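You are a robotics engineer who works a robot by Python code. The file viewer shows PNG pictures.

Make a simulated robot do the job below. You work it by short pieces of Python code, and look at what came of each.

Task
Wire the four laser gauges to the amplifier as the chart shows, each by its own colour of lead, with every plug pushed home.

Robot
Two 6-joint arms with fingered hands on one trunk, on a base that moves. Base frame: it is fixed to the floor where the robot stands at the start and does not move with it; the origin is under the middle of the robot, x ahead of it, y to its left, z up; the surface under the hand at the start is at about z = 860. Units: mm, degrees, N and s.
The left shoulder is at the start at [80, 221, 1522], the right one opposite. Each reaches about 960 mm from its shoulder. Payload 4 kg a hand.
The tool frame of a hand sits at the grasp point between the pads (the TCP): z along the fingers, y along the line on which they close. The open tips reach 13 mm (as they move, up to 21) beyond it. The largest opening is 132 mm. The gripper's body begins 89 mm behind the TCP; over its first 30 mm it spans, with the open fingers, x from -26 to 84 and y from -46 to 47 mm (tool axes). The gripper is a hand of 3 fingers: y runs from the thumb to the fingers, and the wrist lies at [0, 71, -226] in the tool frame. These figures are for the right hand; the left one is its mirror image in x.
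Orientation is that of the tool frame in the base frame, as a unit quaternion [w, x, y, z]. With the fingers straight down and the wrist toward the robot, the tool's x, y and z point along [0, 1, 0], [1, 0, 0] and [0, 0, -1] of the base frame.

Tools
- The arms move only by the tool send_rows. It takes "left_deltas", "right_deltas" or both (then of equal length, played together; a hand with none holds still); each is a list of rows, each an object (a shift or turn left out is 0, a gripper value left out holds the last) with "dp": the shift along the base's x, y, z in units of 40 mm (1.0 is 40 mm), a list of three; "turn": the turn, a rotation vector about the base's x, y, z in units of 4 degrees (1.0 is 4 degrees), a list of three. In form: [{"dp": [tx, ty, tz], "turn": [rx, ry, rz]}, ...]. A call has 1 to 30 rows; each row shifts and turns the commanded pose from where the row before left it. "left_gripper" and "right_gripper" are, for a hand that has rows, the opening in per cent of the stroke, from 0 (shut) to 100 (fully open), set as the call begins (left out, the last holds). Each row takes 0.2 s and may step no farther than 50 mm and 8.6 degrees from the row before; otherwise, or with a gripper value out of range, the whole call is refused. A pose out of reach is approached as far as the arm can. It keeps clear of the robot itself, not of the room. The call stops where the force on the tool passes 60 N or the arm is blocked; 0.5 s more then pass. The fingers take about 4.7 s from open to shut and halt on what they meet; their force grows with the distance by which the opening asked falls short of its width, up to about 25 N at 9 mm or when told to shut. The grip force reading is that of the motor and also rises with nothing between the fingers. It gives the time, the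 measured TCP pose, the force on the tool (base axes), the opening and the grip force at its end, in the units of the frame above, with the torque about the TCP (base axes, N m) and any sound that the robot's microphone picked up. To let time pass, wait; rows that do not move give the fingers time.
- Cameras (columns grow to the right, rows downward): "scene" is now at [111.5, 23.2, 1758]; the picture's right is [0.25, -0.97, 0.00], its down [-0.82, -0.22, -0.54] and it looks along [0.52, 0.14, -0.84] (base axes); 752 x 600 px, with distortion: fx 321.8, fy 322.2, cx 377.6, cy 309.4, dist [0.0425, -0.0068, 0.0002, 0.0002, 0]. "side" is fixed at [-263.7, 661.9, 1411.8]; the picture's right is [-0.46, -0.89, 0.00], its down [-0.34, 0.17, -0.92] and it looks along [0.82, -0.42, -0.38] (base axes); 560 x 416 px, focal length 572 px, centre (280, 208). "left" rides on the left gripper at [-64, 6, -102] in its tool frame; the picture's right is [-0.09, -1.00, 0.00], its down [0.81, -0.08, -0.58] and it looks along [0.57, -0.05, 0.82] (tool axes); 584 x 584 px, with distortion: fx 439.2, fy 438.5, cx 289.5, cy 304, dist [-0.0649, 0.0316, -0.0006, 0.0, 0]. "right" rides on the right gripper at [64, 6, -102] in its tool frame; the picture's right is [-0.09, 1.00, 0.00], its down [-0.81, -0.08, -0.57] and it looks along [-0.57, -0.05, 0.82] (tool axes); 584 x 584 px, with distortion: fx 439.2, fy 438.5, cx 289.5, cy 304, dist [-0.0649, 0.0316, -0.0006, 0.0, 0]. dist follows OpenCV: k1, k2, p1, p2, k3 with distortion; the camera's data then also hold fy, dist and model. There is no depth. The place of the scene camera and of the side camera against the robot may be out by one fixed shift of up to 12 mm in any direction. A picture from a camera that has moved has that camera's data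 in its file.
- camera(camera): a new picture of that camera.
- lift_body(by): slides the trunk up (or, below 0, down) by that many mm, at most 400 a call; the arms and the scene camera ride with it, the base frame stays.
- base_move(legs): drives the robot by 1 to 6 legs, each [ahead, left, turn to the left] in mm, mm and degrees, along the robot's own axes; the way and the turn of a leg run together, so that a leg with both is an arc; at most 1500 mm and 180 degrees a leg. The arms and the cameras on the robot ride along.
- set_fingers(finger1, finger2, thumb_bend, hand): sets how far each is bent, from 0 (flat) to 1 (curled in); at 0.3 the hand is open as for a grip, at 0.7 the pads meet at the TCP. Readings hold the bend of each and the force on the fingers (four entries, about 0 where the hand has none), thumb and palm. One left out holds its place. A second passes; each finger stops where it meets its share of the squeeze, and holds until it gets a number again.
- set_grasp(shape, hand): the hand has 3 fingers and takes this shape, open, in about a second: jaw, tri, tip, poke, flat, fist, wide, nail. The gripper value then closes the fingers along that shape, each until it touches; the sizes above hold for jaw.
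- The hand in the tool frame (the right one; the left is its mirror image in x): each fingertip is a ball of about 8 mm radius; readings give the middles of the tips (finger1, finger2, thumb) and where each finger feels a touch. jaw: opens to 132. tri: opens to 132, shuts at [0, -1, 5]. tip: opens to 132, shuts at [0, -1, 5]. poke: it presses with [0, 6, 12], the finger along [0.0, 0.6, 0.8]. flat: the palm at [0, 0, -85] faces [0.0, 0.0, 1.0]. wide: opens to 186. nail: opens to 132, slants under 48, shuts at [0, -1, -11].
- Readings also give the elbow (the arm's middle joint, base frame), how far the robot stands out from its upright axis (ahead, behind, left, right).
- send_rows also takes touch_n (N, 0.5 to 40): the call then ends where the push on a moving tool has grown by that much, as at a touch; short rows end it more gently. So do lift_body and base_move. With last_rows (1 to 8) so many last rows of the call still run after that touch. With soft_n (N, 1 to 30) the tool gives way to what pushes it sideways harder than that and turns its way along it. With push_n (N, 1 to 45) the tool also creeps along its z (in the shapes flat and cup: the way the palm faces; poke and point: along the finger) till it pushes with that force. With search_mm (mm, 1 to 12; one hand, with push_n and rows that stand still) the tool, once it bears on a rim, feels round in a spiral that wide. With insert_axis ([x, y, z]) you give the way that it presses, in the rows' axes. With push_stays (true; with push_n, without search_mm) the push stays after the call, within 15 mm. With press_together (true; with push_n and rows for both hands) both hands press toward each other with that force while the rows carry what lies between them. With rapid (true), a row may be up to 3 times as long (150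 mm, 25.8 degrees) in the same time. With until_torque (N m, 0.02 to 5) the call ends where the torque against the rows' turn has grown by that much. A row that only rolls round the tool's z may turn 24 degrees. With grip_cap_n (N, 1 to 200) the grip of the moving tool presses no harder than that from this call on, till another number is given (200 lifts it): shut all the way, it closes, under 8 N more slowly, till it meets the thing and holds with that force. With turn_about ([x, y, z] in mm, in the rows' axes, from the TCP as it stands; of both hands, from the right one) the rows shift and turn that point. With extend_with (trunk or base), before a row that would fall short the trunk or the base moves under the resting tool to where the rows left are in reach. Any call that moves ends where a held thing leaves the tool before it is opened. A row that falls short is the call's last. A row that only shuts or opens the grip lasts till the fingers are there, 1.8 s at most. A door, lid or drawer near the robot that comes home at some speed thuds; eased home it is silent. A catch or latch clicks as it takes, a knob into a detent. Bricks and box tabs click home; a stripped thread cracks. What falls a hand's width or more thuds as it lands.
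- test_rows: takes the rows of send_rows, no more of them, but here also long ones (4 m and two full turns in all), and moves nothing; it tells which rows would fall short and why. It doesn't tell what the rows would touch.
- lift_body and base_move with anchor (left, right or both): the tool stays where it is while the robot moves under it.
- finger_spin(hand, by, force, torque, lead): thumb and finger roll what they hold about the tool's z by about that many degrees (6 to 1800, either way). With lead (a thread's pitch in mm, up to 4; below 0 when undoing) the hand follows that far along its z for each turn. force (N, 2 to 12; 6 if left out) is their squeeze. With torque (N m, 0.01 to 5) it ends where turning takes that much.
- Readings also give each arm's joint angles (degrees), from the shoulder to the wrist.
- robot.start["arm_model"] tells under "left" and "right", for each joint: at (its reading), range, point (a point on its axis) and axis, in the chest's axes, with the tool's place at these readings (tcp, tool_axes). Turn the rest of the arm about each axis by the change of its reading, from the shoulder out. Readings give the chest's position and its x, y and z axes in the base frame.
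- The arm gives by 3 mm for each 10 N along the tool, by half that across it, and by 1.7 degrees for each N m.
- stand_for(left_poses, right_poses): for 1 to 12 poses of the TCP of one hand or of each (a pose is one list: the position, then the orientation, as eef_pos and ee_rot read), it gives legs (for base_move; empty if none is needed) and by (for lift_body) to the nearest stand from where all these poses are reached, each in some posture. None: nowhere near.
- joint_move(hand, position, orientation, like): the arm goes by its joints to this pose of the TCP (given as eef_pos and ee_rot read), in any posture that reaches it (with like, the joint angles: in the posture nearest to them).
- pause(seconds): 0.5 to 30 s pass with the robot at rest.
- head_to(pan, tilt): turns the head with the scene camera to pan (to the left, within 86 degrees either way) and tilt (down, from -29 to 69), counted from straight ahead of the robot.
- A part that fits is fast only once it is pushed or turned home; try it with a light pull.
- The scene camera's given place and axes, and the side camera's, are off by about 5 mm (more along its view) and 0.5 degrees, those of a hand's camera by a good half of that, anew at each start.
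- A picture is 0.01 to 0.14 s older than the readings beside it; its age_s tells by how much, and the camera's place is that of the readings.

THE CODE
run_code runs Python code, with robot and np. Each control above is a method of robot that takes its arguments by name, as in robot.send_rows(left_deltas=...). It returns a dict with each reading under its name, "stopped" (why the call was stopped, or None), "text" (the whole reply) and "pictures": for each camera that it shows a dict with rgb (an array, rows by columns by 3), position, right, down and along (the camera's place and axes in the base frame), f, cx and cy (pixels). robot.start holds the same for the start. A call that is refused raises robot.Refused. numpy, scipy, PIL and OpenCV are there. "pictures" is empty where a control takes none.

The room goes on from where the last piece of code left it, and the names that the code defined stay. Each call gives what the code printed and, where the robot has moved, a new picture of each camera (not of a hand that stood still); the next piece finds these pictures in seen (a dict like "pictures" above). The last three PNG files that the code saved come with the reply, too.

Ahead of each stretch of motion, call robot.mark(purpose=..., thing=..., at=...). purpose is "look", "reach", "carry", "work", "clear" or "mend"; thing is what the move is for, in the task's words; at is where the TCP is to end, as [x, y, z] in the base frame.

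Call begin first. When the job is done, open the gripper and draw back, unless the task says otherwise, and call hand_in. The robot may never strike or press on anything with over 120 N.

Request:
begin()

```text
The code runs in /workdir/runs/start0.
clock: 0.0
left_eef_pos: [437.8, 780.5, 1120.9]
left_ee_rot: [0.001, 0.707, 0.707, -0.001]
left_force: [0.0, -0.5, 0.0]
left_moment: [0.0, -0.01, -0.01]
left_width: 131.8
left_grip_force: 0.0
left_shape: jaw
left_bend: [0.3, 0.3, 0.3]
left_finger forces: [0.0, 0.1, 0.0, 0.1, 0.0, 0.0]
left_fingertips: [[-11.6, 74.5, 5.3], [12.2, 73.6, 5.0], [-0.5, -74.8, 4.0]]
left_joint angles: [52.7, 67.9, 0.0, 17.3, -32.6, -108.8, -56.8]
left_elbow: [301.9, 508.9, 1414.3]
right_eef_pos: [655.7, -130.9, 984.9]
right_ee_rot: [0.0, 0.707, 0.708, -0.002]
right_force: [-0.4, -0.1, -0.5]
right_moment: [0.02, 0.03, -0.02]
right_width: 132.1
right_grip_force: 0.1
right_shape: jaw
right_bend: [0.3, 0.3, 0.3]
right_finger forces: [0.0, 0.0, 0.0, 0.1, 0.1, 0.1]
right_fingertips: [[12.9, 73.5, 4.6], [-12.3, 73.7, 4.2], [0.1, -74.5, 4.0]]
right_joint angles: [-7.7, 53.9, 0.0, 22.3, 5.5, -115.8, 8.3]
right_elbow: [401.9, -177.1, 1333.8]
trunk travel left (down, up): [-774.0, 66.0]
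robot x, y, heading: [-1.5, -1.2, -0.1]
stands out: [786.0, 290.0, 834.0, 298.0]
chest position: [5.6, 3.2, 1521.9]
chest axes: [[1.0, 0.0, -0.0035], [0.0, 1.0, -0.0019], [0.0035, 0.0019, 1.0]]
head pan, tilt: [14.8, 57.4]
at 0 s; pictures: scene, right, left, side
```

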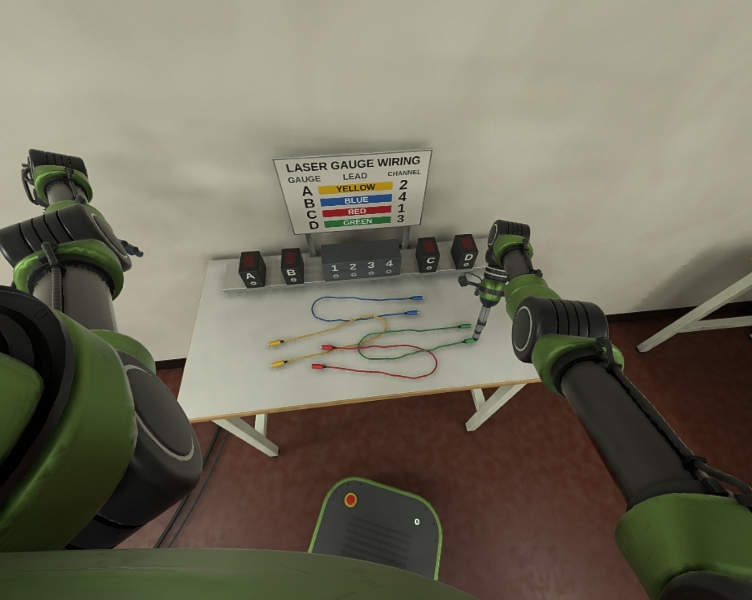

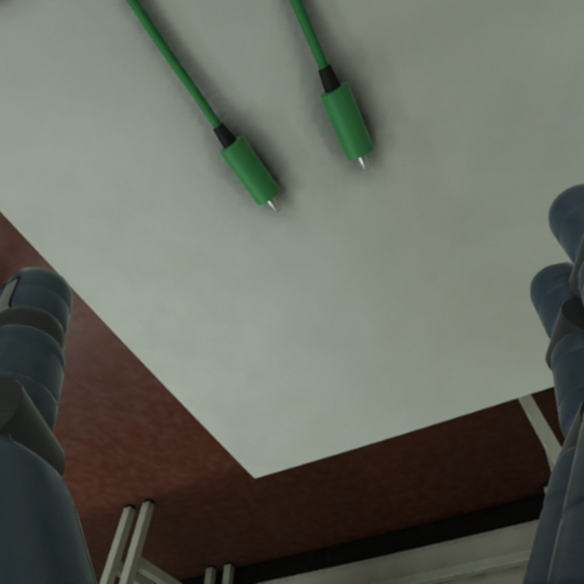

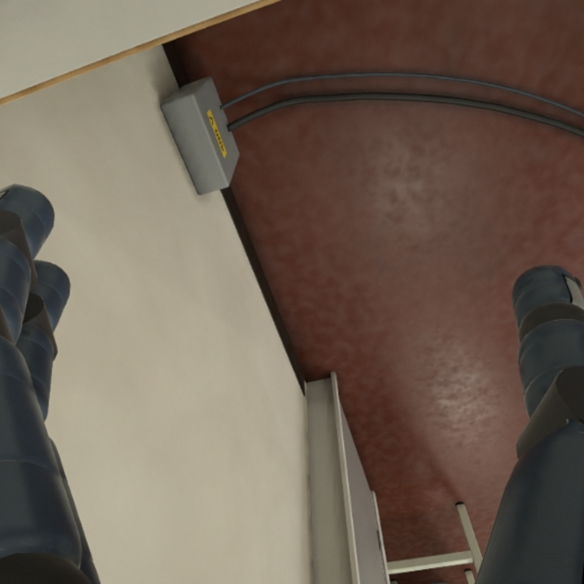

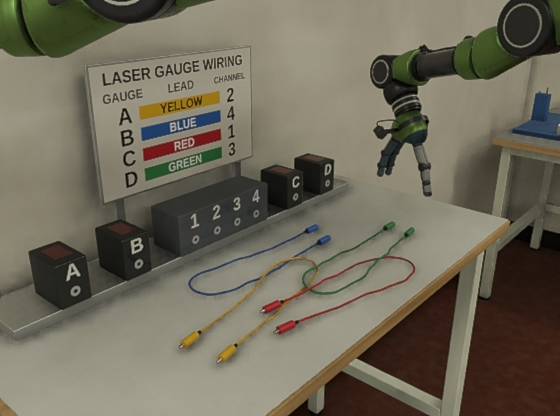

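```python
import cv2, json
from PIL import Image
S=robot.start
print(S.keys())
for k,v in S['pictures'].items():
    print(k,{a:(b if a!='rgb' else b.shape) for a,b in v.items()})
print(S['arm_model'])
def crop(img,box,s,name):
    x0,y0,x1,y1=box
    c=cv2.resize(img[y0:y1,x0:x1],None,fx=s,fy=s,interpolation=cv2.INTER_CUBIC)
    Image.fromarray(c).save(name)
crop(S['pictures']['scene']['rgb'],(200,200,520,420),4,'a.png')
crop(S['pictures']['side']['rgb'],(0,130,460,400),3,'b.png')
```

```text
dict_keys(['stopped', 'text', 'clock', 'left_eef_pos', 'left_ee_rot', 'left_force', 'left_moment', 'left_width', 'left_grip_force', 'left_shape', 'left_bend', 'left_finger forces', 'left_fingertips', 'left_joint angles', 'left_elbow', 'right_eef_pos', 'right_ee_rot', 'right_force', 'right_moment', 'right_width', 'right_grip_force', 'right_shape', 'right_bend', 'right_finger forces', 'right_fingertips', 'right_joint angles', 'right_elbow', 'trunk travel left (down, up)', 'robot x, y, heading', 'stands out', 'chest position', 'chest axes', 'head pan, tilt', 'pictures', 'arm_model'])
scene {'position': array([ 111.5,   23.2, 1758. ]), 'right': array([ 0.2548, -0.967 ,  0.001 ]), 'down': array([-0.8162, -0.2156, -0.536 ]), 'along': array([ 0.5186,  0.1358, -0.8442]), 'f': 321.8, 'cx': 377.6, 'cy': 309.4, 'fy': 322.2, 'dist': array([ 0.0425, -0.0068,  0.0002,  0.0002,  0.    ]), 'model': 'radial', 'age_s': 0.049, 'rgb': (600, 752, 3)}
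right {'position': array([ 662.4,  -68.4, 1086.7]), 'right': array([ 9.958e-01, -9.130e-02, -3.000e-04]), 'down': array([-0.0745, -0.8138,  0.5763]), 'along': array([-0.0529, -0.5738, -0.8173]), 'f': 439.2, 'cx': 289.5, 'cy': 304.0, 'fy': 438.5, 'dist': array([-0.0649,  0.0316, -0.0006,  0.    ,  0.    ]), 'model': 'radial', 'age_s': 0.048, 'rgb': (584, 584, 3)}
left {'position': array([ 443.6,  715.9, 1221.7]), 'right': array([-0.9957, -0.0931,  0.0016]), 'down': array([-0.0754,  0.8148,  0.5748]), 'along': array([-0.0548,  0.5722, -0.8183]), 'f': 439.2, 'cx': 289.5, 'cy': 304.0, 'fy': 438.5, 'dist': array([-0.0649,  0.0316, -0.0006,  0.    ,  0.    ]), 'model': 'radial', 'age_s': 0.021, 'rgb': (584, 584, 3)}
side {'position': array([-263.7,  661.9, 1411.8]), 'right': array([-0.4588, -0.8885,  0.    ]), 'down': array([-0.3388,  0.1749, -0.9245]), 'along': array([ 0.8214, -0.4242, -0.3813]), 'f': 571.5, 'cx': 280.0, 'cy': 208.0, 'age_s': 0.05, 'rgb': (416, 560, 3)}
{'left': {'at': [52.69, 67.91, 0.0, 17.27, -32.57, -108.77, -56.8], 'range': [[-107.0, 107.0], [-66.0, 124.0], [0.0, 0.0], [2.0, 147.0], [-164.0, 164.0], [-115.0, 115.0], [-172.0, 172.0]], 'point': [[74.4, 217.7, 104.4], [74.7, 217.9, 0.8], [138.1, 300.9, -41.1], [294.3, 505.9, -103.7], [358.7, 590.1, -150.3], [499.2, 774.5, -169.0], [454.5, 774.7, -222.9]], 'axis': [[-0.0035, -0.0019, 1.0], [0.7954, -0.6061, 0.0016], [0.0, 0.0, 0.0], [0.7954, -0.6061, 0.0016], [-0.6042, -0.7928, 0.0804], [0.6448, -0.5457, -0.5352], [0.6377, -0.002, 0.7703]], 'slides': [False, False, False, False, False, False, False], 'tcp': [430.0, 775.2, -395.1], 'tool_axes': [[-0.0005, 1.0, 0.0029], [1.0, 0.0004, 0.0066], [0.0066, 0.0029, -1.0]]}, 'right': {'at': [-7.73, 53.93, 0.0, 22.3, 5.53, -115.77, 8.32], 'range': [[-107.0, 107.0], [-66.0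, 124.0], [0.0, 0.0], [2.0, 147.0], [-164.0, 164.0], [-115.0, 115.0], [-172.0, 172.0]], 'point': [[74.4, -223.9, 103.6], [74.7, -223.7, 0.0], [165.1, -211.4, -65.9], [397.9, -179.6, -188.9], [494.5, -166.4, -251.5], [718.5, -136.0, -306.0], [673.8, -135.8, -359.8]], 'axis': [[0.0035, 0.0019, -1.0], [0.1344, -0.9909, -0.0014], [0.0, 0.0, 0.0], [0.1344, -0.9909, -0.0014], [0.9633, 0.131, -0.2344], [0.1114, -0.9892, -0.0951], [-0.6387, 0.002, -0.7694]], 'slides': [False, False, False, False, False, False, False], 'tcp': [649.0, -135.3, -531.9], 'tool_axes': [[-0.0001, 1.0, 0.0027], [1.0, 0.0001, 0.0053], [0.0053, 0.0027, -1.0]]}}
at 0 s; pictures: a.png, b.png
```

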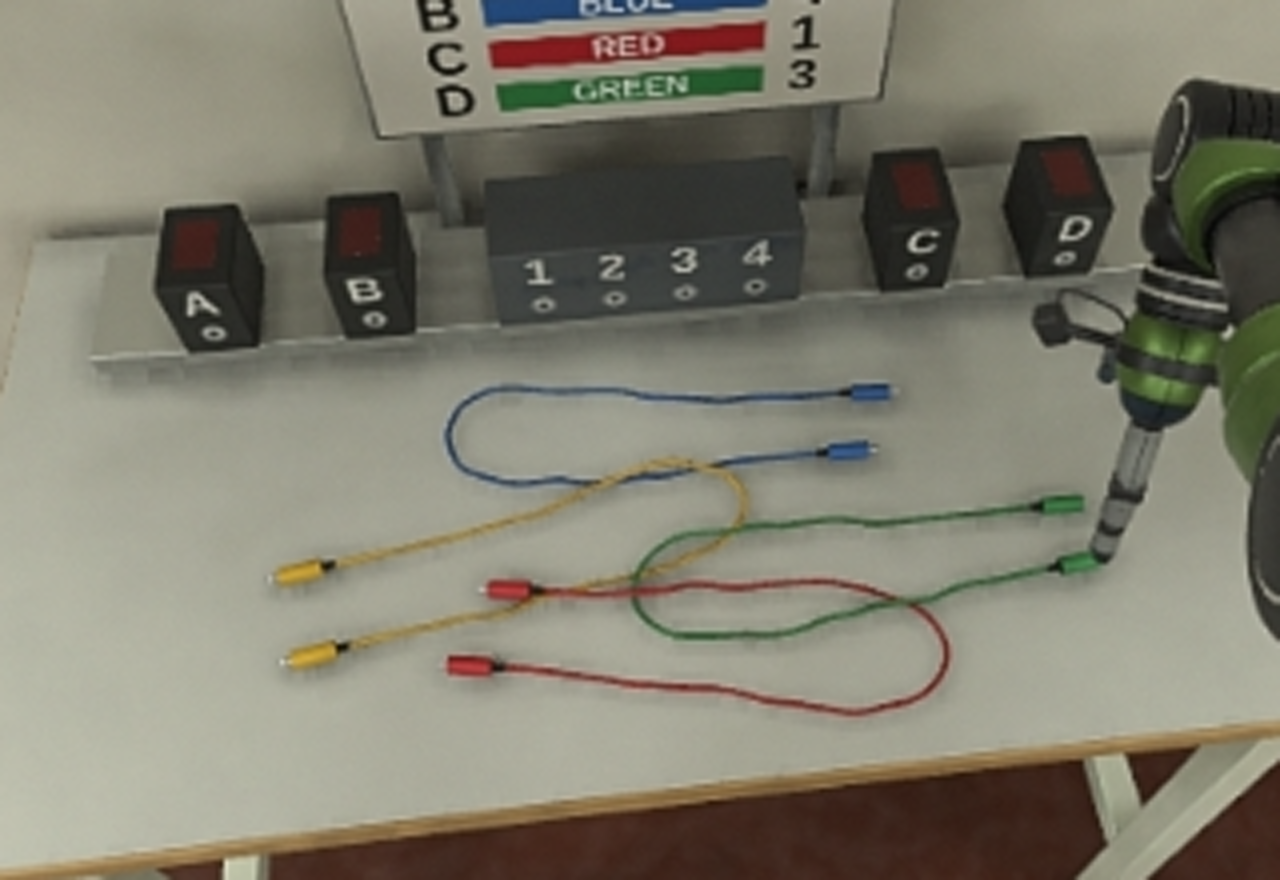

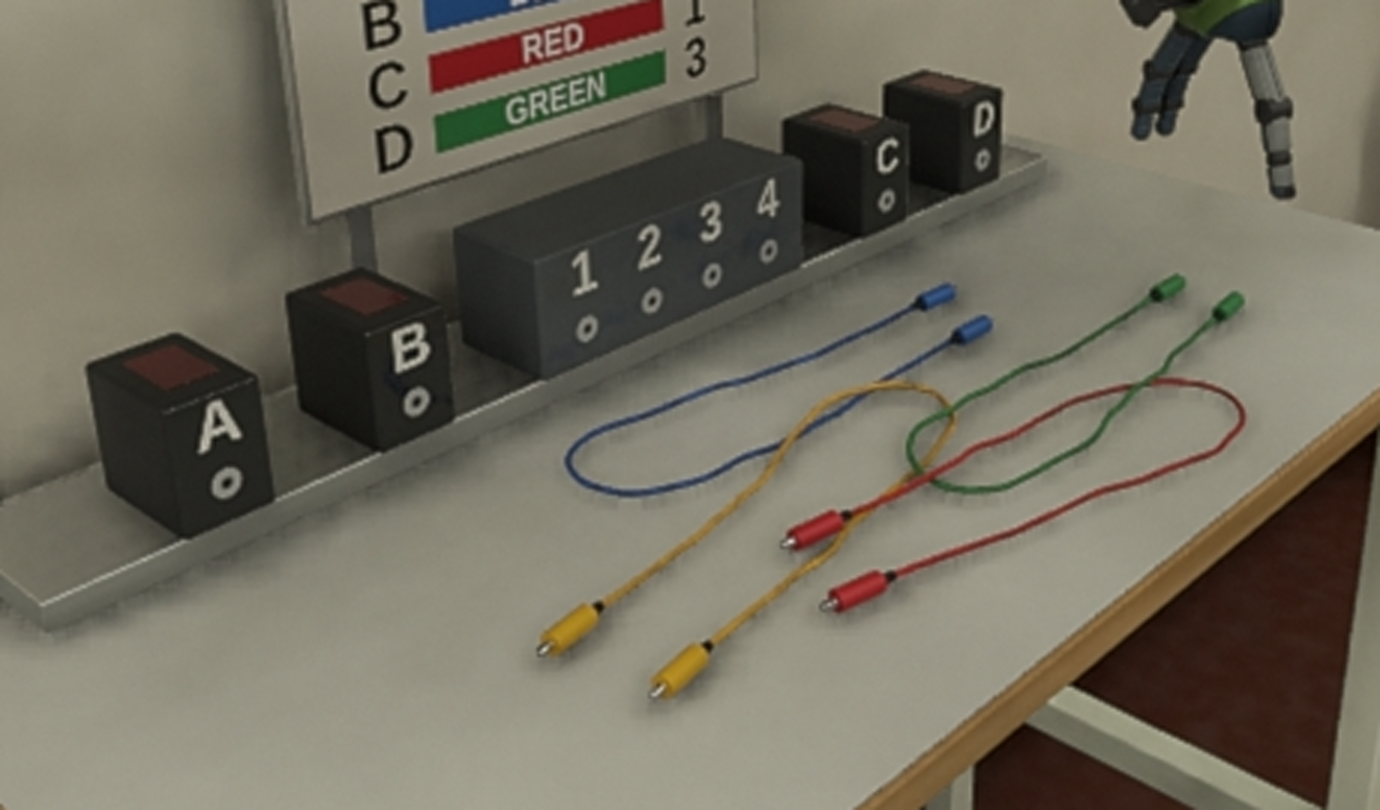

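```python
from scipy.spatial.transform import Rotation as Rot
from scipy.optimize import least_squares
np.set_printoptions(precision=1,suppress=True)
def camR(c):
    M=np.array([c['right'],c['down'],c['along']],float)
    u,s,vt=np.linalg.svd(M); return u@vt
def Kof(c): return np.array([[c['f'],0,c['cx']],[0,c.get('fy',c['f']),c['cy']],[0,0,1.]])
def ray(c,uv):
    p=cv2.undistortPoints(np.array([[uv]],float),Kof(c),np.array(c.get('dist',np.zeros(5)),float))[0,0]
    d=camR(c).T@np.array([p[0],p[1],1.]); return np.array(c['position'],float),d/np.linalg.norm(d)
def proj(c,P):
    P=np.atleast_2d(np.array(P,float))
    q=(camR(c)@(P-c['position']).T).T
    uv,_=cv2.projectPoints(q,np.zeros(3),np.zeros(3),Kof(c),np.array(c.get('dist',np.zeros(5)),float))
    return uv[:,0].squeeze()
def onz(c,uv,z):
    o,d=ray(c,uv); return o+d*(z-o[2])/d[2]
def tri(obs):
    A=np.zeros((3,3));b=np.zeros(3);rs=[]
    for c,uv in obs:
        o,d=ray(c,uv);M=np.eye(3)-np.outer(d,d);A+=M;b+=M@o;rs.append((o,M))
    P=np.linalg.solve(A,b)
    return P,[round(float(np.linalg.norm(M@(P-o))),1) for o,M in rs]
sc=S['pictures']['scene'];sd=S['pictures']['side'];rc=S['pictures']['right']
fa=lambda x,y:(200+(x+.5)/4-.5,200+(y+.5)/4-.5)
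fb=lambda x,y:((x+.5)/3-.5,130+(y+.5)/3-.5)
pts={'A':((214,332),(226,482)),'B':((374,319),(416,401)),'1':((543,304),(587,328)),'2':((615,298),(652,300)),'3':((685,292),(712,274)),'4':((755,286),(769,250)),'C':((917,271),(886,200)),'D':((1065,258),(982,159)),
'y1':((298,573),(572,627)),'y2':((311,655),(682,669)),'r1':((508,589),(817,529)),'r2':((470,665),(859,590)),'b1':((870,392),(937,296)),'b2':((849,451),(973,329)),'g1':((1063,504),(1169,288)),'g2':((1078,563),(1230,306)),
'railL':((92,358),(43,607))}
P0={}
for k,(a,b) in pts.items():
    P,r=tri([(sc,fa(*a)),(sd,fb(*b))]);P0[k]=P;print(k,P,r)
for n,uv,k in (('g1',(347,122),'g1'),('g2',(250,171),'g2')):
    print(n,tri([(rc,uv),(sc,fa(*pts[k][0]))]),tri([(rc,uv),(sd,fb(*pts[k][1]))]),onz(rc,uv,867))
crop(rc['rgb'],(180,20,420,240),5,'a.png')
```

```text
A [629.4 581.7 916.4] [5.7, 5.7]
B [676.3 462.5 915.9] [6.3, 6.3]
1 [728.4 334.  914.7] [6.8, 6.8]
2 [750.8 278.4 914.2] [7.3, 7.3]
3 [772.3 223.7 914.2] [7.7, 7.7]
4 [793.9 168.4 914. ] [7.8, 7.8]
C [847.2  39.8 912. ] [8.6, 8.6]
D [894.1 -79.6 911.8] [9.2, 9.2]
y1 [459.5 440.4 881.2] [5.7, 5.7]
y2 [400.9 403.  881. ] [5.6, 5.6]
r1 [488.1 283.4 879.2] [6.0, 6.0]
r2 [424.1 289.8 878.4] [6.2, 6.2]
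b1 [739.5  55.1 875.3] [8.0, 8.0]
b2 [678.5  60.5 875.1] [8.1, 8.1]
g1 [ 674.5 -112.   873.8] [8.4, 8.4]
g2 [ 623.5 -128.6  876.5] [8.1, 8.1]
railL [595.6 683.6 887.6] [4.5, 4.5]
g1 (array([ 687.7, -123.5,  841.2]), [1.5, 1.5]) (array([ 686.3, -115.3,  872.7]), [3.0, 3.0]) [ 685.3 -119.1  867. ]
g2 (array([ 633.1, -141.2,  848.9]), [3.1, 3.1]) (array([ 638. , -134.2,  873.9]), [2.5, 2.5]) [ 635.8 -138.6  867. ]
at 0 s; pictures: a.png
```

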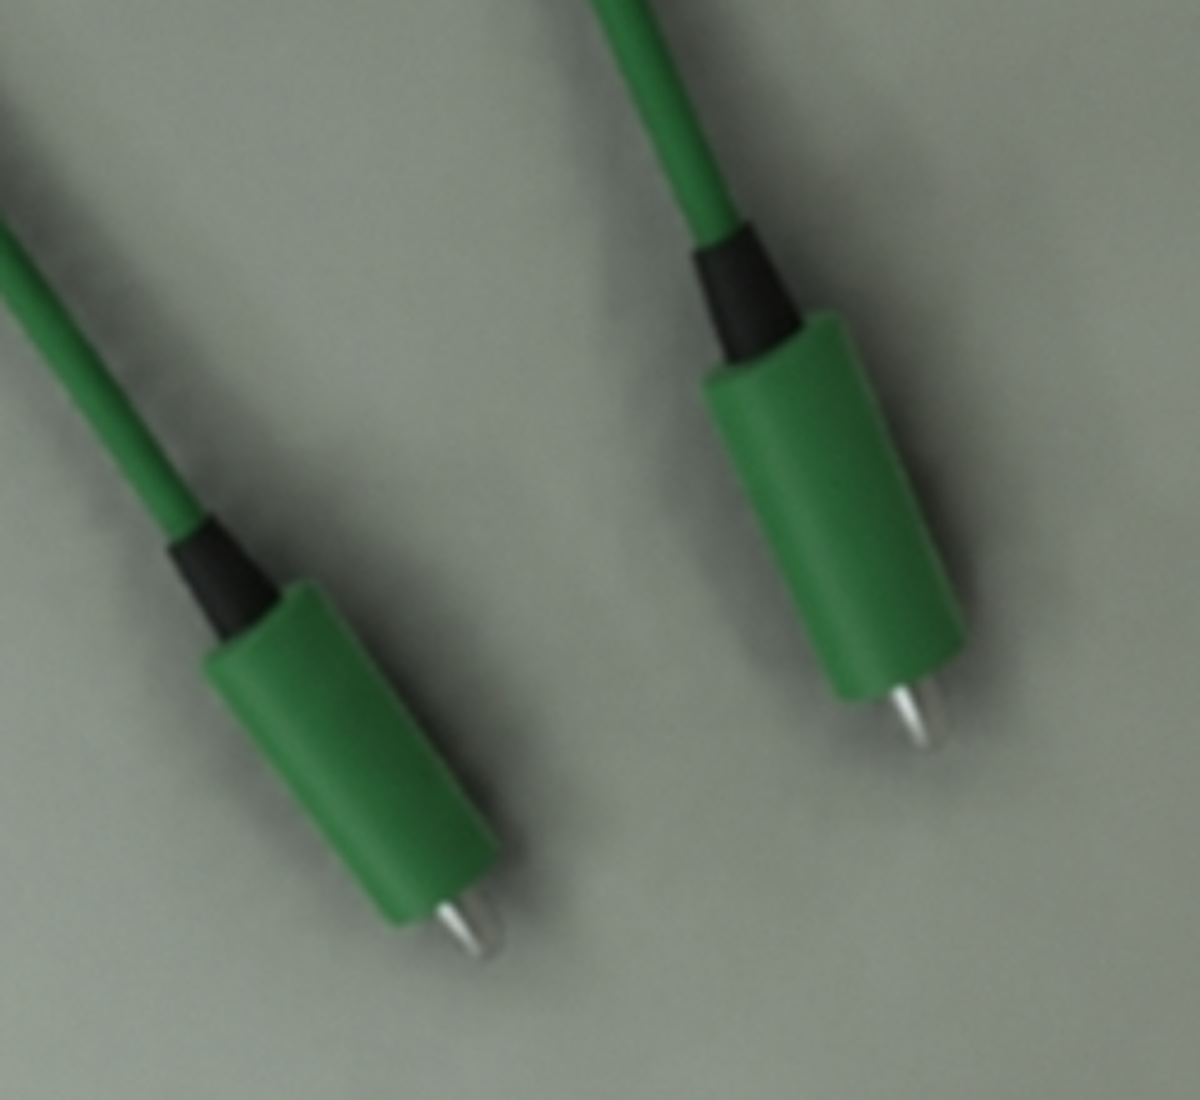

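```python
f5=lambda x,y:(180+(x+.5)/5-.5,20+(y+.5)/5-.5)
for nm,q in (('g1',[(703,382),(840,312),(838,695),(966,640),(932,748),(722,238)]),('g2',[(204,662),(308,578),(390,922),(500,853),(490,952),(189,530)])):
    W=[onz(rc,f5(*p),868) for p in q]
    rear=(W[0]+W[1])/2;fr=(W[2]+W[3])/2;ax=(fr-rear);L=np.linalg.norm(ax);ax/=L
    nn=np.array([-ax[1],ax[0],0])
    print(nm,rear,fr,'L',L,'dia',(W[1]-W[0])@nn,(W[3]-W[2])@nn,'pin',(W[4]-fr)@ax,'boot',(W[5]-rear)@ax,'head',np.degrees(np.arctan2(ax[1],ax[0])))
th=np.radians(21.8);n=np.array([np.cos(th),np.sin(th),0]);l=np.array([-np.sin(th),np.cos(th),0]);ez=np.array([0,0,1.])
uvz=lambda P:np.array([P@n,P@l,P[2]])
for k in P0: print(k,uvz(P0[k]))
for p in [(188,419),(540,377),(208,260)]: print('edge',uvz(onz(sc,p,860)))
for p in [(275,455),(470,430)]: print('leg',uvz(onz(sc,p,0)))
for z in (200,300): print('base',onz(sc,(385,485),z),onz(sc,(325,500),z),onz(sc,(441,520),z))
for nm,a,b in (('ampTL',(486,252),(537,262)),('ampTR',(803,228),(801,160)),('ampBL',(486,182),(455,228)),('A tl',(155,282),(168,414)),('A tr',(238,276),(258,376)),('chartBL',(378,137),(312,220)),('chartBR',(882,98),(757,78))):
    P,r=tri([(sc,fa(*a)),(sd,fb(*b))]);print(nm,uvz(P),r)
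AM=S['arm_model']
def fk(h,q):
    m=AM[h];R=np.eye(3);t=np.zeros(3);ptsj=[]
    for i in range(7):
        a=np.array(m['axis'][i]);p=np.array(m['point'][i])
        ptsj.append(R@p+t)
        if np.linalg.norm(a)<.5: continue
        Ri=Rot.from_rotvec(a/np.linalg.norm(a)*np.radians(q[i]-m['at'][i])).as_matrix()
        t=t+R@(p-Ri@p);R=R@Ri
    return R@np.array(m['tcp'])+t,R@np.array(m['tool_axes']).T,ptsj
def ik(h,p,Rt,q0):
    idx=[0,1,3,4,5,6]
    def f(x):
        q=np.zeros(7);q[idx]=x;pp,RR,_=fk(h,q)
        return np.r_[pp-p,5*np.degrees(Rot.from_matrix(RR@Rt.T).as_rotvec())]
    rg=np.array(AM[h]['range'])[idx]
    s=least_squares(f,np.clip(np.array(q0)[idx],rg[:,0]+.01,rg[:,1]-.01),bounds=(rg[:,0],rg[:,1]))
    q=np.zeros(7);q[idx]=s.x;return q,np.linalg.norm(s.fun)
def Rdown(hd):
    a=np.radians(hd);x=np.array([np.cos(a),np.sin(a),0]);z=-ez
    return np.array([x,np.cross(z,x),z]).T
def Rplug(h,pinhead): return Rdown(pinhead+(180 if h=='right' else 0))
def quat(R):
    q=Rot.from_matrix(R).as_quat();return [float(q[3]),float(q[0]),float(q[1]),float(q[2])]
def Rq(q): return Rot.from_quat([q[1],q[2],q[3],q[0]]).as_matrix()
```

```text
g1 [ 679.4 -103.8  868. ] [ 691.2 -134.3  868. ] L 32.64032662021843 dia 13.624783916977474 13.368313201946135 pin 8.889300724895792 boot -10.267649399857985 head -68.87338647325436
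g2 [ 628.4 -123.9  868. ] [ 643.6 -153.   868. ] L 32.76110145392064 dia 13.387137794352526 13.910573066343392 pin 8.543248490993086 boot -10.307695081799922 head -62.4589389740578
A [800.4 306.3 916.4]
B [799.7 178.3 915.9]
1 [800.4  39.7 914.7]
2 [800.5 -20.3 914.2]
3 [800.2 -79.1 914.2]
4 [ 799.7 -138.5  914. ]
C [ 801.4 -277.7  912. ]
D [ 800.6 -405.9  911.8]
y1 [590.1 238.2 881.2]
y2 [521.9 225.3 881. ]
r1 [558.5  81.8 879.2]
r2 [501.4 111.5 878.4]
b1 [ 707.1 -223.5  875.3]
b2 [ 652.5 -195.8  875.1]
g1 [ 584.7 -354.5  873.8]
g2 [ 531.2 -351.   876.5]
railL [806.9 413.5 887.6]
edge [395.3 456.  860. ]
edge [ 391.6 -527.7  860. ]
edge [962.3 491.8 860. ]
leg [430.8 454.    0. ]
leg [ 426.3 -543.7    0. ]
base [228.2  20.1 200. ] [113.9 246.7 200. ] [ 169.1 -225.5  200. ]
base [220.7  20.3 300. ] [113.7 232.3 300. ] [ 165.4 -209.6  300. ]
ampTL [805.6  76.3 975. ] [3.6, 3.6]
ampTR [ 804.1 -177.2  974. ] [6.2, 6.2]
ampBL [886.3  75.9 974.3] [7.3, 7.3]
A tl [807.3 332.1 970.1] [1.8, 1.8]
A tr [812.9 272.5 966. ] [4.6, 4.6]
chartBL [924.  159.3 996.1] [6.2, 6.2]
chartBR [ 927.6 -262.9  990.9] [8.4, 8.4]
at 0 s; pictures: none, as the robot has not moved
```

```python
W=lambda u,v,z:u*n+v*l+z*ez
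def inchest(p,Rt,bu,bv,dz,hd=21.8):
    Rc=Rot.from_euler('z',hd,degrees=True).as_matrix()
    c=W(bu,bv,1522+dz)+Rc@np.array([7,4,0])
    return Rc.T@(p-c),Rc.T@Rt
def sol(h,p,Rt,st):
    pc,Rc=inchest(p,Rt,*st);best=None
    for j5,j6,j7 in ((0,-90,0),(70,-80,100),(-70,-80,-100),(70,-80,-100),(-70,-80,100),(20,-40,160),(-20,-40,-160)):
        q,e=ik(h,pc,Rc,[0,50,0,40,j5,j6,j7])
        if best is None or e<best[1]-.5: best=(q,e)
        if e<.5: break
    return best
plugs={'y1':(590,238,127),'y2':(522,225,123),'r1':(558,82,107),'r2':(501,111,103),'b1':(715,-230,-70),'b2':(660,-203,-68),'g1':(592,-365,-69),'g2':(539,-365,-62)}
socks={'A':306,'B':178,'1':38,'2':-23,'3':-84,'4':-144,'C':-286,'D':-416}
for st in [(150,-55,0)]:
  print(st)
  for h in ('right','left'):
    for k,(u,v,a) in plugs.items():
        q,e=sol(h,W(u,v,865),Rplug(h,a),st);print(h,k,q,round(e,1))
    for k,v in socks.items():
        q,e=sol(h,W(790,v,903),Rplug(h,21.8),st);print(h,k,q,round(e,1))
```

```text
(150, -55, 0)
right y1 [ -59.7   41.5    0.    23.7  -41.5  -42.6 -109.9] 0.0
right y2 [ -65.7   28.1    0.    47.8  -38.5  -56.8 -109.4] 0.0
right r1 [ -54.9   10.5    0.    73.9  -37.1  -66.7 -110.7] 0.0
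right r2 [ -63.4   10.5    0.    73.9  -39.3  -74.5 -100.3] 0.0
right b1 [  -4.3   34.1    0.    37.5    4.1 -111.6    6.3] 0.0
right b2 [  -8.2   23.9    0.    51.9    5.7 -115.     8.8] 18.2
right g1 [  12.6    9.8    0.    70.1   -8.7 -115.   -13.6] 39.5
right g2 [  13.8   -1.     0.    83.9  -14.3 -115.   -23.3] 40.3
right A [-49.   57.4   0.   12.1 -24.8 -81.4 -34.1] 177.6
right B [-42.8  55.5   0.   12.1 -27.9 -84.1 -39.8] 110.9
right 1 [-34.3  53.2   0.   12.1 -32.  -85.  -47.1] 49.6
right 2 [-29.9  52.2   0.   12.1 -33.9 -84.6 -50.6] 27.3
right 3 [-25.   51.3   0.   12.1 -35.8 -83.6 -54.3] 8.3
right 4 [-19.8  41.8   0.   30.2 -37.3 -88.5 -63.7] 0.0
right C [ -6.   31.8   0.   48.2 -39.9 -86.4 -79.1] 0.0
right D [  7.3  32.1   0.   47.7 -40.9 -77.7 -89.1] 0.0
left y1 [  11.6    8.8    0.    70.8    2.7 -115.     4.1] 43.4
left y2 [  11.2   -5.3    0.    87.3    0.1 -115.    -0. ] 50.8
left r1 [ -13.7    2.6    0.    78.6    6.5 -115.    10.3] 46.4
left r2 [ -11.6   -9.     0.    91.2    2.1 -115.     3.3] 50.3
left b1 [ -43.9   40.6    0.    25.5  -40.   -41.8 -113.2] 0.0
left b2 [ -46.2   23.9    0.    54.6  -34.8  -54.1 -118.9] 0.0
left g1 [-61.4  48.3   0.   12.1 131.9  47.4  90.3] 19.1
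left g2 [-66.4  47.8   0.   12.1 -47.3 -55.7 -81.1] 8.2
left A [  6.9  32.1   0.   47.6 -40.7 -77.8 -88.7] 0.0
left B [ -6.2  31.8   0.   48.  -39.7 -86.3 -78.9] 0.0
left 1 [-19.8  41.7   0.   30.4 -37.1 -88.5 -63.7] 0.0
left 2 [-25.1  51.3   0.   12.1 -35.6 -83.5 -54.3] 8.2
left 3 [-29.9  52.2   0.   12.1 -33.7 -84.5 -50.6] 27.3
left 4 [-34.3  53.2   0.   12.1 -31.8 -85.  -47.1] 49.1
left C [-42.9  55.6   0.   12.1 -27.7 -84.  -39.7] 111.2
left D [-49.2  57.6   0.   12.1 -24.6 -81.2 -34. ] 178.9
at 0 s; pictures: none, as the robot has not moved
```

```python
def Rp(h,pinhead,roll=0,pitch=0):
    # roll>0: wrist leans toward the thumb side; pitch>0: wrist leans back, away from the pin
    s=1 if h=='right' else -1
    return Rplug(h,pinhead)@Rot.from_euler('x',-roll,degrees=True).as_matrix()@Rot.from_euler('y',-s*pitch,degrees=True).as_matrix()
print(Rp('right',-90,10)@np.array([0,71,-226]),Rp('right',0,0,10)@np.array([0,71,-226]),Rp('left',0,0,10)@np.array([0,71,-226]))
def sol1(h,p,Rt,st,q0):
    pc,Rc=inchest(p,Rt,*st);return ik(h,pc,Rc,q0)
for bu in (0,40,80,120,150,180):
  for dz in (60,0,-80,-160):
    st=(bu,-55,dz);o=[]
    for h,k in (('right','g1'),('right','g2'),('right','b2'),('left','y1'),('left','y2'),('left','r1')):
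        u,v,a=plugs[k];q,e=sol1(h,W(u,v,865),Rp(h,a),st,[0,30,0,40,0,-100,0]);o.append(round(e/5))
    o2=[]
    for h,k in (('right','r2'),('left','b1')):
        u,v,a=plugs[k];q,e=sol1(h,W(u,v,865),Rp(h,a),st,[-50,30,0,40,-40,-50,-110]);o2.append(round(e))
    o3=[]
    for h,k,ro in (('right','3',0),('right','3',20),('right','4',0),('right','C',0),('right','D',0)):
        q,e=sol1(h,W(790,socks[k],903),Rp(h,21.8,ro),st,[-20,40,0,30,-37,-88,-63]);o3.append(round(e))
    print(st,'pick deg',o,'cross',o2,'ins mm',o3)
```

```text
[ 30.7  -0.  234.9] [-39.2  71.  222.6] [-39.2 -71.  222.6]
(0, -55, 60) pick deg [7, 1, 15, 7, 0, 3] cross [1, 112] ins mm [131, 112, 118, 102, 104]
(0, -55, 0) pick deg [1, 0, 10, 1, 3, 0] cross [0, 80] ins mm [105, 86, 92, 75, 76]
(0, -55, -80) pick deg [5, 12, 3, 5, 15, 10] cross [0, 44] ins mm [76, 56, 63, 45, 46]
(0, -55, -160) pick deg [11, 18, 2, 12, 21, 16] cross [0, 15] ins mm [54, 34, 40, 21, 22]
(40, -55, 60) pick deg [2, 0, 10, 2, 0, 0] cross [0, 89] ins mm [105, 85, 91, 74, 75]
(40, -55, 0) pick deg [0, 4, 5, 0, 6, 3] cross [0, 56] ins mm [78, 58, 65, 46, 48]
(40, -55, -80) pick deg [10, 17, 1, 11, 20, 15] cross [0, 19] ins mm [49, 28, 35, 16, 17]
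(40, -55, -160) pick deg [16, 24, 7, 17, 27, 21] cross [0, 0] ins mm [26, 5, 12, 0, 0]
(80, -55, 60) pick deg [0, 0, 5, 0, 0, 0] cross [0, 66] ins mm [79, 58, 65, 47, 48]
(80, -55, 0) pick deg [3, 6, 0, 4, 9, 6] cross [0, 33] ins mm [52, 30, 38, 18, 20]
(80, -55, -80) pick deg [16, 18, 7, 16, 21, 20] cross [0, 0] ins mm [22, 0, 7, 0, 0]
(80, -55, -160) pick deg [22, 29, 13, 23, 32, 27] cross [0, 0] ins mm [0, 0, 0, 0, 0]
(120, -55, 60) pick deg [0, 0, 1, 0, 0, 0] cross [0, 45] ins mm [54, 31, 40, 20, 21]
(120, -55, 0) pick deg [6, 8, 1, 7, 10, 8] cross [0, 11] ins mm [27, 3, 12, 0, 0]
(120, -55, -80) pick deg [19, 19, 12, 20, 21, 20] cross [0, 0] ins mm [0, 0, 0, 0, 0]
(120, -55, -160) pick deg [27, 35, 18, 28, 37, 32] cross [0, 0] ins mm [0, 0, 0, 0, 0]
(150, -55, 60) pick deg [0, 0, 0, 0, 1, 0] cross [0, 29] ins mm [36, 12, 21, 1, 1]
(150, -55, 0) pick deg [8, 8, 4, 9, 10, 9] cross [0, 0] ins mm [8, 0, 0, 0, 0]
(150, -55, -80) pick deg [20, 19, 16, 21, 21, 20] cross [0, 0] ins mm [0, 0, 0, 0, 0]
(150, -55, -160) pick deg [31, 28, 23, 32, 30, 36] cross [0, 0] ins mm [0, 0, 0, 0, 0]
(180, -55, 60) pick deg [0, 0, 0, 0, 1, 0] cross [0, 15] ins mm [18, 0, 3, 0, 0]
(180, -55, 0) pick deg [9, 8, 6, 10, 10, 10] cross [0, 0] ins mm [0, 0, 0, 0, 0]
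(180, -55, -80) pick deg [20, 18, 20, 21, 20, 20] cross [0, 0] ins mm [0, 0, 0, 0, 0]
(180, -55, -160) pick deg [35, 27, 27, 36, 29, 29] cross [0, 0] ins mm [15, 0, 8, 0, 0]
at 0 s; pictures: none, as the robot has not moved
```

```python
def topview(c,name,z=864,u0=380,u1=830,v0=-520,v1=420,s=1.5,off=np.zeros(3)):
    vs=v1-np.arange(int((v1-v0)*s))/s;us=u1-np.arange(int((u1-u0)*s))/s
    V,U=np.meshgrid(vs,us);P=U[...,None]*n+V[...,None]*l+z*ez-off
    uv=proj(c,P.reshape(-1,3)).reshape(U.shape+(2,)).astype(np.float32)
    im=cv2.remap(c['rgb'],uv[...,0],uv[...,1],cv2.INTER_CUBIC)
    for u in range(int(np.ceil(u0/50))*50,u1,50):
        y=int((u1-u)*s);cv2.line(im,(0,y),(12,y),(0,0,0),1);cv2.putText(im,str(u),(14,y+4),0,.45,(0,0,0),1)
    for v in range(int(np.ceil(v0/50))*50,v1,50):
        x=int((v1-v)*s);cv2.line(im,(x,im.shape[0]-12),(x,im.shape[0]),(0,0,0),1);cv2.putText(im,str(v),(x-15,im.shape[0]-34),0,.45,(0,0,0),1)
    Image.fromarray(im).save(name);return im
topview(sc,'a.png');topview(sd,'b.png',z=874)
for bu in (190,205,220):
  for dz in (50,64):
    st=(bu,-55,dz);o=[]
    for h,k in (('right','g1'),('right','g2'),('right','b2'),('left','y1'),('left','y2'),('left','r1'),('left','r2')):
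        u,v,a=plugs[k];q,e=sol1(h,W(u,v,860),Rp(h,a),st,[0,30,0,40,0,-100,0]);o.append((round(e/5),round(q[5])))
    o2=[]
    for h,k in (('right','r1'),('right','r2'),('left','b1'),('left','b2')):
        u,v,a=plugs[k];q,e=sol1(h,W(u,v,860),Rp(h,a),st,[-50,30,0,40,-40,-50,-110]);o2.append((round(e),round(q[0])))
    o3=[]
    for h,k,ro in (('right','3',0),('right','3',20),('right','4',0),('right','C',0),('right','D',0)):
        q,e=sol1(h,W(790,socks[k],897),Rp(h,21.8,ro),st,[-20,40,0,30,-37,-88,-63]);o3.append((round(e),round(q[3])))
    print(st,'pick deg',o,'cross',o2,'ins mm',o3)
```

```text
(190, -55, 50) pick deg [(0, -115), (0, -115), (0, -112), (1, -115), (2, -115), (1, -115), (2, -115)] cross [(0, -59), (0, -68), (7, -47), (0, -50)] ins mm [(11, 12), (0, 38), (0, 27), (0, 47), (0, 46)]
(190, -55, 64) pick deg [(0, -113), (0, -113), (0, -108), (0, -114), (0, -115), (0, -114), (0, -115)] cross [(0, -59), (0, -68), (16, -47), (0, -50)] ins mm [(18, 12), (0, 31), (2, 12), (0, 41), (0, 41)]
(205, -55, 50) pick deg [(1, -115), (0, -115), (0, -113), (2, -115), (2, -115), (2, -115), (2, -115)] cross [(0, -61), (0, -70), (1, -48), (0, -51)] ins mm [(2, 12), (0, 45), (0, 37), (0, 52), (0, 52)]
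(205, -55, 64) pick deg [(0, -113), (0, -113), (0, -110), (0, -114), (0, -115), (0, -114), (0, -115)] cross [(0, -61), (0, -70), (9, -48), (0, -51)] ins mm [(9, 12), (0, 39), (0, 29), (0, 48), (0, 47)]
(220, -55, 50) pick deg [(1, -115), (0, -115), (0, -114), (2, -115), (2, -115), (2, -115), (2, -115)] cross [(0, -63), (0, -72), (0, -49), (0, -52)] ins mm [(0, 29), (0, 51), (0, 44), (0, 57), (0, 57)]
(220, -55, 64) pick deg [(0, -114), (0, -113), (0, -111), (0, -115), (0, -115), (0, -114), (0, -115)] cross [(0, -63), (0, -72), (3, -49), (0, -52)] ins mm [(1, 12), (0, 46), (0, 38), (0, 53), (0, 52)]
at 0 s; pictures: a.png, b.png
```

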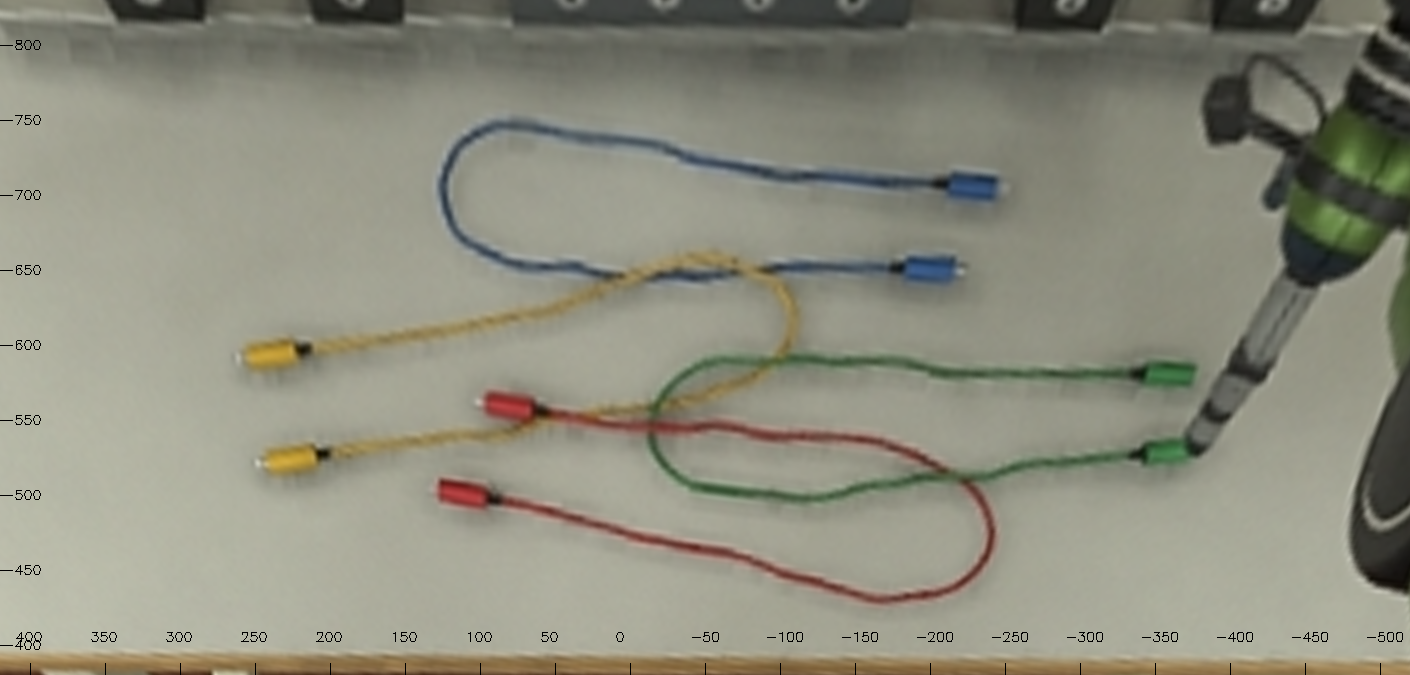

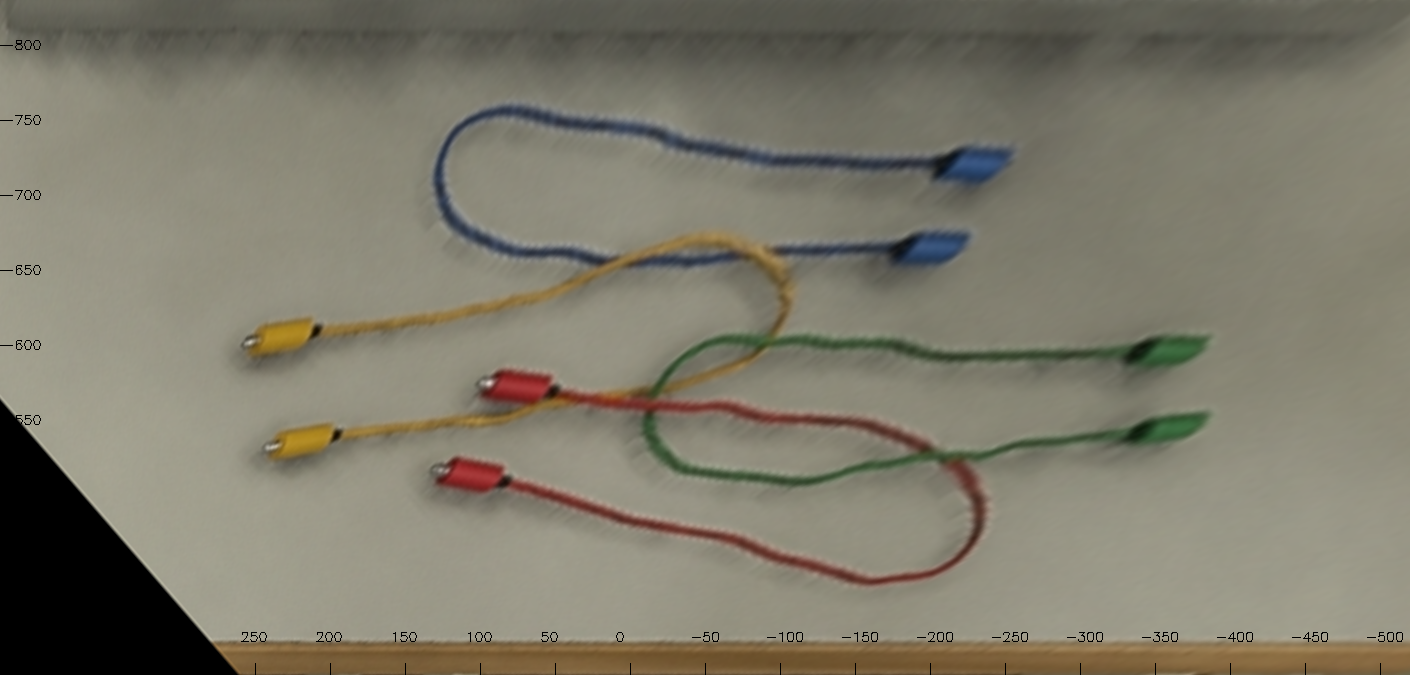

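```python
from scipy.spatial.transform import Slerp
from scipy.ndimage import gaussian_filter1d
last=dict(S)
def upd(r):
    last.update({k:v for k,v in r.items() if k!='pictures'});return r
def pose(h): return np.array(last[h+'_eef_pos'],float),Rq(last[h+'_ee_rot'])
def path(h,wps,mm=32,deg=7,start=None,smooth=1.0,ease=True):
    p,R=start or pose(h);Ps=[p]+[np.array(w[0],float) for w in wps];Rs=[R]+[w[1] for w in wps]
    T=[0]
    for i in range(1,len(Ps)):
        a=np.degrees(Rot.from_matrix(Rs[i]@Rs[i-1].T).magnitude())
        T.append(T[-1]+max(np.linalg.norm(Ps[i]-Ps[i-1])/mm,a/deg,1e-3))
    T=np.array(T);M=400;t=np.linspace(0,T[-1],M)
    P=np.array([np.interp(t,T,np.array(Ps)[:,k]) for k in range(3)]).T
    Q=Slerp(T,Rot.from_matrix(Rs))(np.clip(t,0,T[-1])).as_quat()
    for i in range(1,M):
        if Q[i]@Q[i-1]<0:Q[i]*=-1
    X=np.c_[P,Q]
    if smooth and len(wps)>1:
        sg=min(smooth/T[-1]*M*.6,M/6)
        E=np.r_[2*X[0]-X[:0:-1],X,2*X[-1]-X[-2::-1]]
        X=gaussian_filter1d(E,sg,axis=0)[M-1:2*M-1]
    N=max(1,int(np.ceil(T[-1]+(1.2 if ease and T[-1]>1 else 0))))
    w=np.ones(N)
    if ease and N>2:w[0]=.5;w[-1]=.3
    s=np.cumsum(w)/w.sum()*(M-1)
    Y=np.array([np.interp(s,np.arange(M),X[:,k]) for k in range(7)]).T
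    out=[(y[:3],Rot.from_quat(y[3:]).as_matrix()) for y in Y]
    rows=[]
    for pp,RR in out:
        rows.append({'dp':[float(x) for x in (pp-p)/40],'turn':[float(x) for x in np.degrees(Rot.from_matrix(RR@R.T).as_rotvec())/4]});p,R=pp,RR
    return rows,out
def chk(h,poses,q=None,verbose=True):
    q=q if q is not None else last[h+'_joint angles'];c=np.array(last['chest position']);Rc=np.array(last['chest axes']).T
    for p,R in poses:
        q,e=ik(h,Rc.T@(p-c),Rc.T@R,q)
        if verbose or e>1: print(uvz(p),q,round(e,1))
    return q
def rep(h,r=None):
    r=r or last;p,R=pose(h);F=np.array(r[h+'_force'])
    print('t',r['clock'],'stop',r['stopped'],'| uvz',uvz(p),'F(uvz)',uvz(F),'M',r[h+'_moment'],'w',r[h+'_width'],'grip',r[h+'_grip_force'],'ff',r[h+'_finger forces'],'tips',r[h+'_fingertips'],{k:v for k,v in r.items() if 'sound' in k or 'hear' in k})
def go(h,wps,grip=None,mm=32,deg=7,smooth=1.0,ease=True,extra=0,**kw):
    rows,out=path(h,wps,mm,deg,smooth=smooth,ease=ease);rows+=[{}]*extra
    for i in range(0,len(rows),30):
        a={h+'_deltas':rows[i:i+30]}
        if grip is not None and i==0:a[h+'_gripper']=grip
        r=upd(robot.send_rows(**a,**kw))
        if r['stopped']:break
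    rep(h,r);return r
def mark(pu,thing,at): robot.mark(purpose=pu,thing=thing,at=[float(x) for x in at])
parkR=(W(555,-460,1000),Rp('right',-68,25))
q=[0,50,0,30,0,-90,0]
for f in np.linspace(0,1,6):
    q,e=sol1('right',*parkR,(215*f,-55*f,60,21.8*f),q);print(q,round(e,1))
```

```text
[   1.4   32.7    0.    54.4   -6.1 -101.1  -23.8] 0.0
[   7.3   21.1    0.    73.    -6.7 -107.9  -26.2] 0.0
[  13.8   11.5    0.    86.7   -7.4 -111.6  -29. ] 0.0
[  21.1    2.7    0.    97.7   -8.3 -113.4  -32.4] 0.0
[  29.5   -5.6    0.   106.7   -9.3 -113.5  -36.8] 0.0
[  39.5  -13.5    0.   114.1  -10.5 -112.   -42.7] 0.0
at 0 s; pictures: none, as the robot has not moved
```

```python
parkR=(W(555,-460,990),Rp('right',-68,25))
mark('reach','the leads',parkR[0])
go('right',[parkR])
r=upd(robot.lift_body(by=60,anchor='right'));print(r['stopped'])
r=upd(robot.base_move(legs=[[224.5,-12.7,21.9]],anchor='right'));print(r['text'])
```

```text
t 0.8 stop None | uvz [ 560.8 -367.8  985.3] F(uvz) [0.4 0.1 0.5] M [0.04, -0.03, -0.01] w 132.1 grip 0.0 ff [0.1, 0.0, 0.0, 0.0, 0.0, 0.0] tips [[12.9, 73.5, 4.6], [-12.3, 73.7, 4.2], [0.1, -74.5, 4.0]] {}
None
clock: 5.2
left_eef_pos: [437.4, 780.7, 1127.4]
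left_ee_rot: [0.0, 0.705, 0.709, -0.001]
left_force: [-0.6, -1.3, -0.2]
left_moment: [0.01, -0.02, -0.02]
left_width: 131.8
left_grip_force: 0.1
left_shape: jaw
left_bend: [0.3, 0.3, 0.3]
left_finger forces: [0.1, 0.0, 0.0, 0.0, 0.0, 0.1]
left_fingertips: [[-11.6, 74.5, 5.3], [12.2, 73.6, 5.0], [-0.5, -74.8, 4.0]]
left_joint angles: [52.7, 67.3, 0.0, 18.9, -32.8, -109.8, -57.4]
left_elbow: [300.1, 508.1, 1417.1]
right_eef_pos: [656.9, -132.6, 984.9]
right_ee_rot: [0.002, 0.703, 0.711, 0.001]
right_force: [-0.7, -0.1, -0.4]
right_moment: [0.03, -0.03, 0.0]
right_width: 132.1
right_grip_force: 0.1
right_shape: jaw
right_bend: [0.3, 0.3, 0.3]
right_finger forces: [0.0, 0.0, 0.0, 0.0, 0.1, 0.0]
right_fingertips: [[12.9, 73.5, 4.6], [-12.3, 73.7, 4.2], [0.1, -74.5, 4.0]]
right_joint angles: [-7.4, 52.9, 0.0, 23.5, 4.9, -115.7, 7.4]
right_elbow: [401.0, -176.3, 1329.2]
trunk travel left (down, up): [-778.0, 62.0]
robot x, y, heading: [4.1, 1.2, 0.2]
stands out: [783.0, 290.0, 833.0, 298.0]
chest position: [6.7, 2.6, 1525.6]
chest axes: [[1.0, 0.0035, -0.0033], [-0.0035, 1.0, -0.0019], [0.0033, 0.0019, 1.0]]
head pan, tilt: [14.8, 57.4]
cut short: leg 1
at 5 s; pictures: scene, left, side
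```

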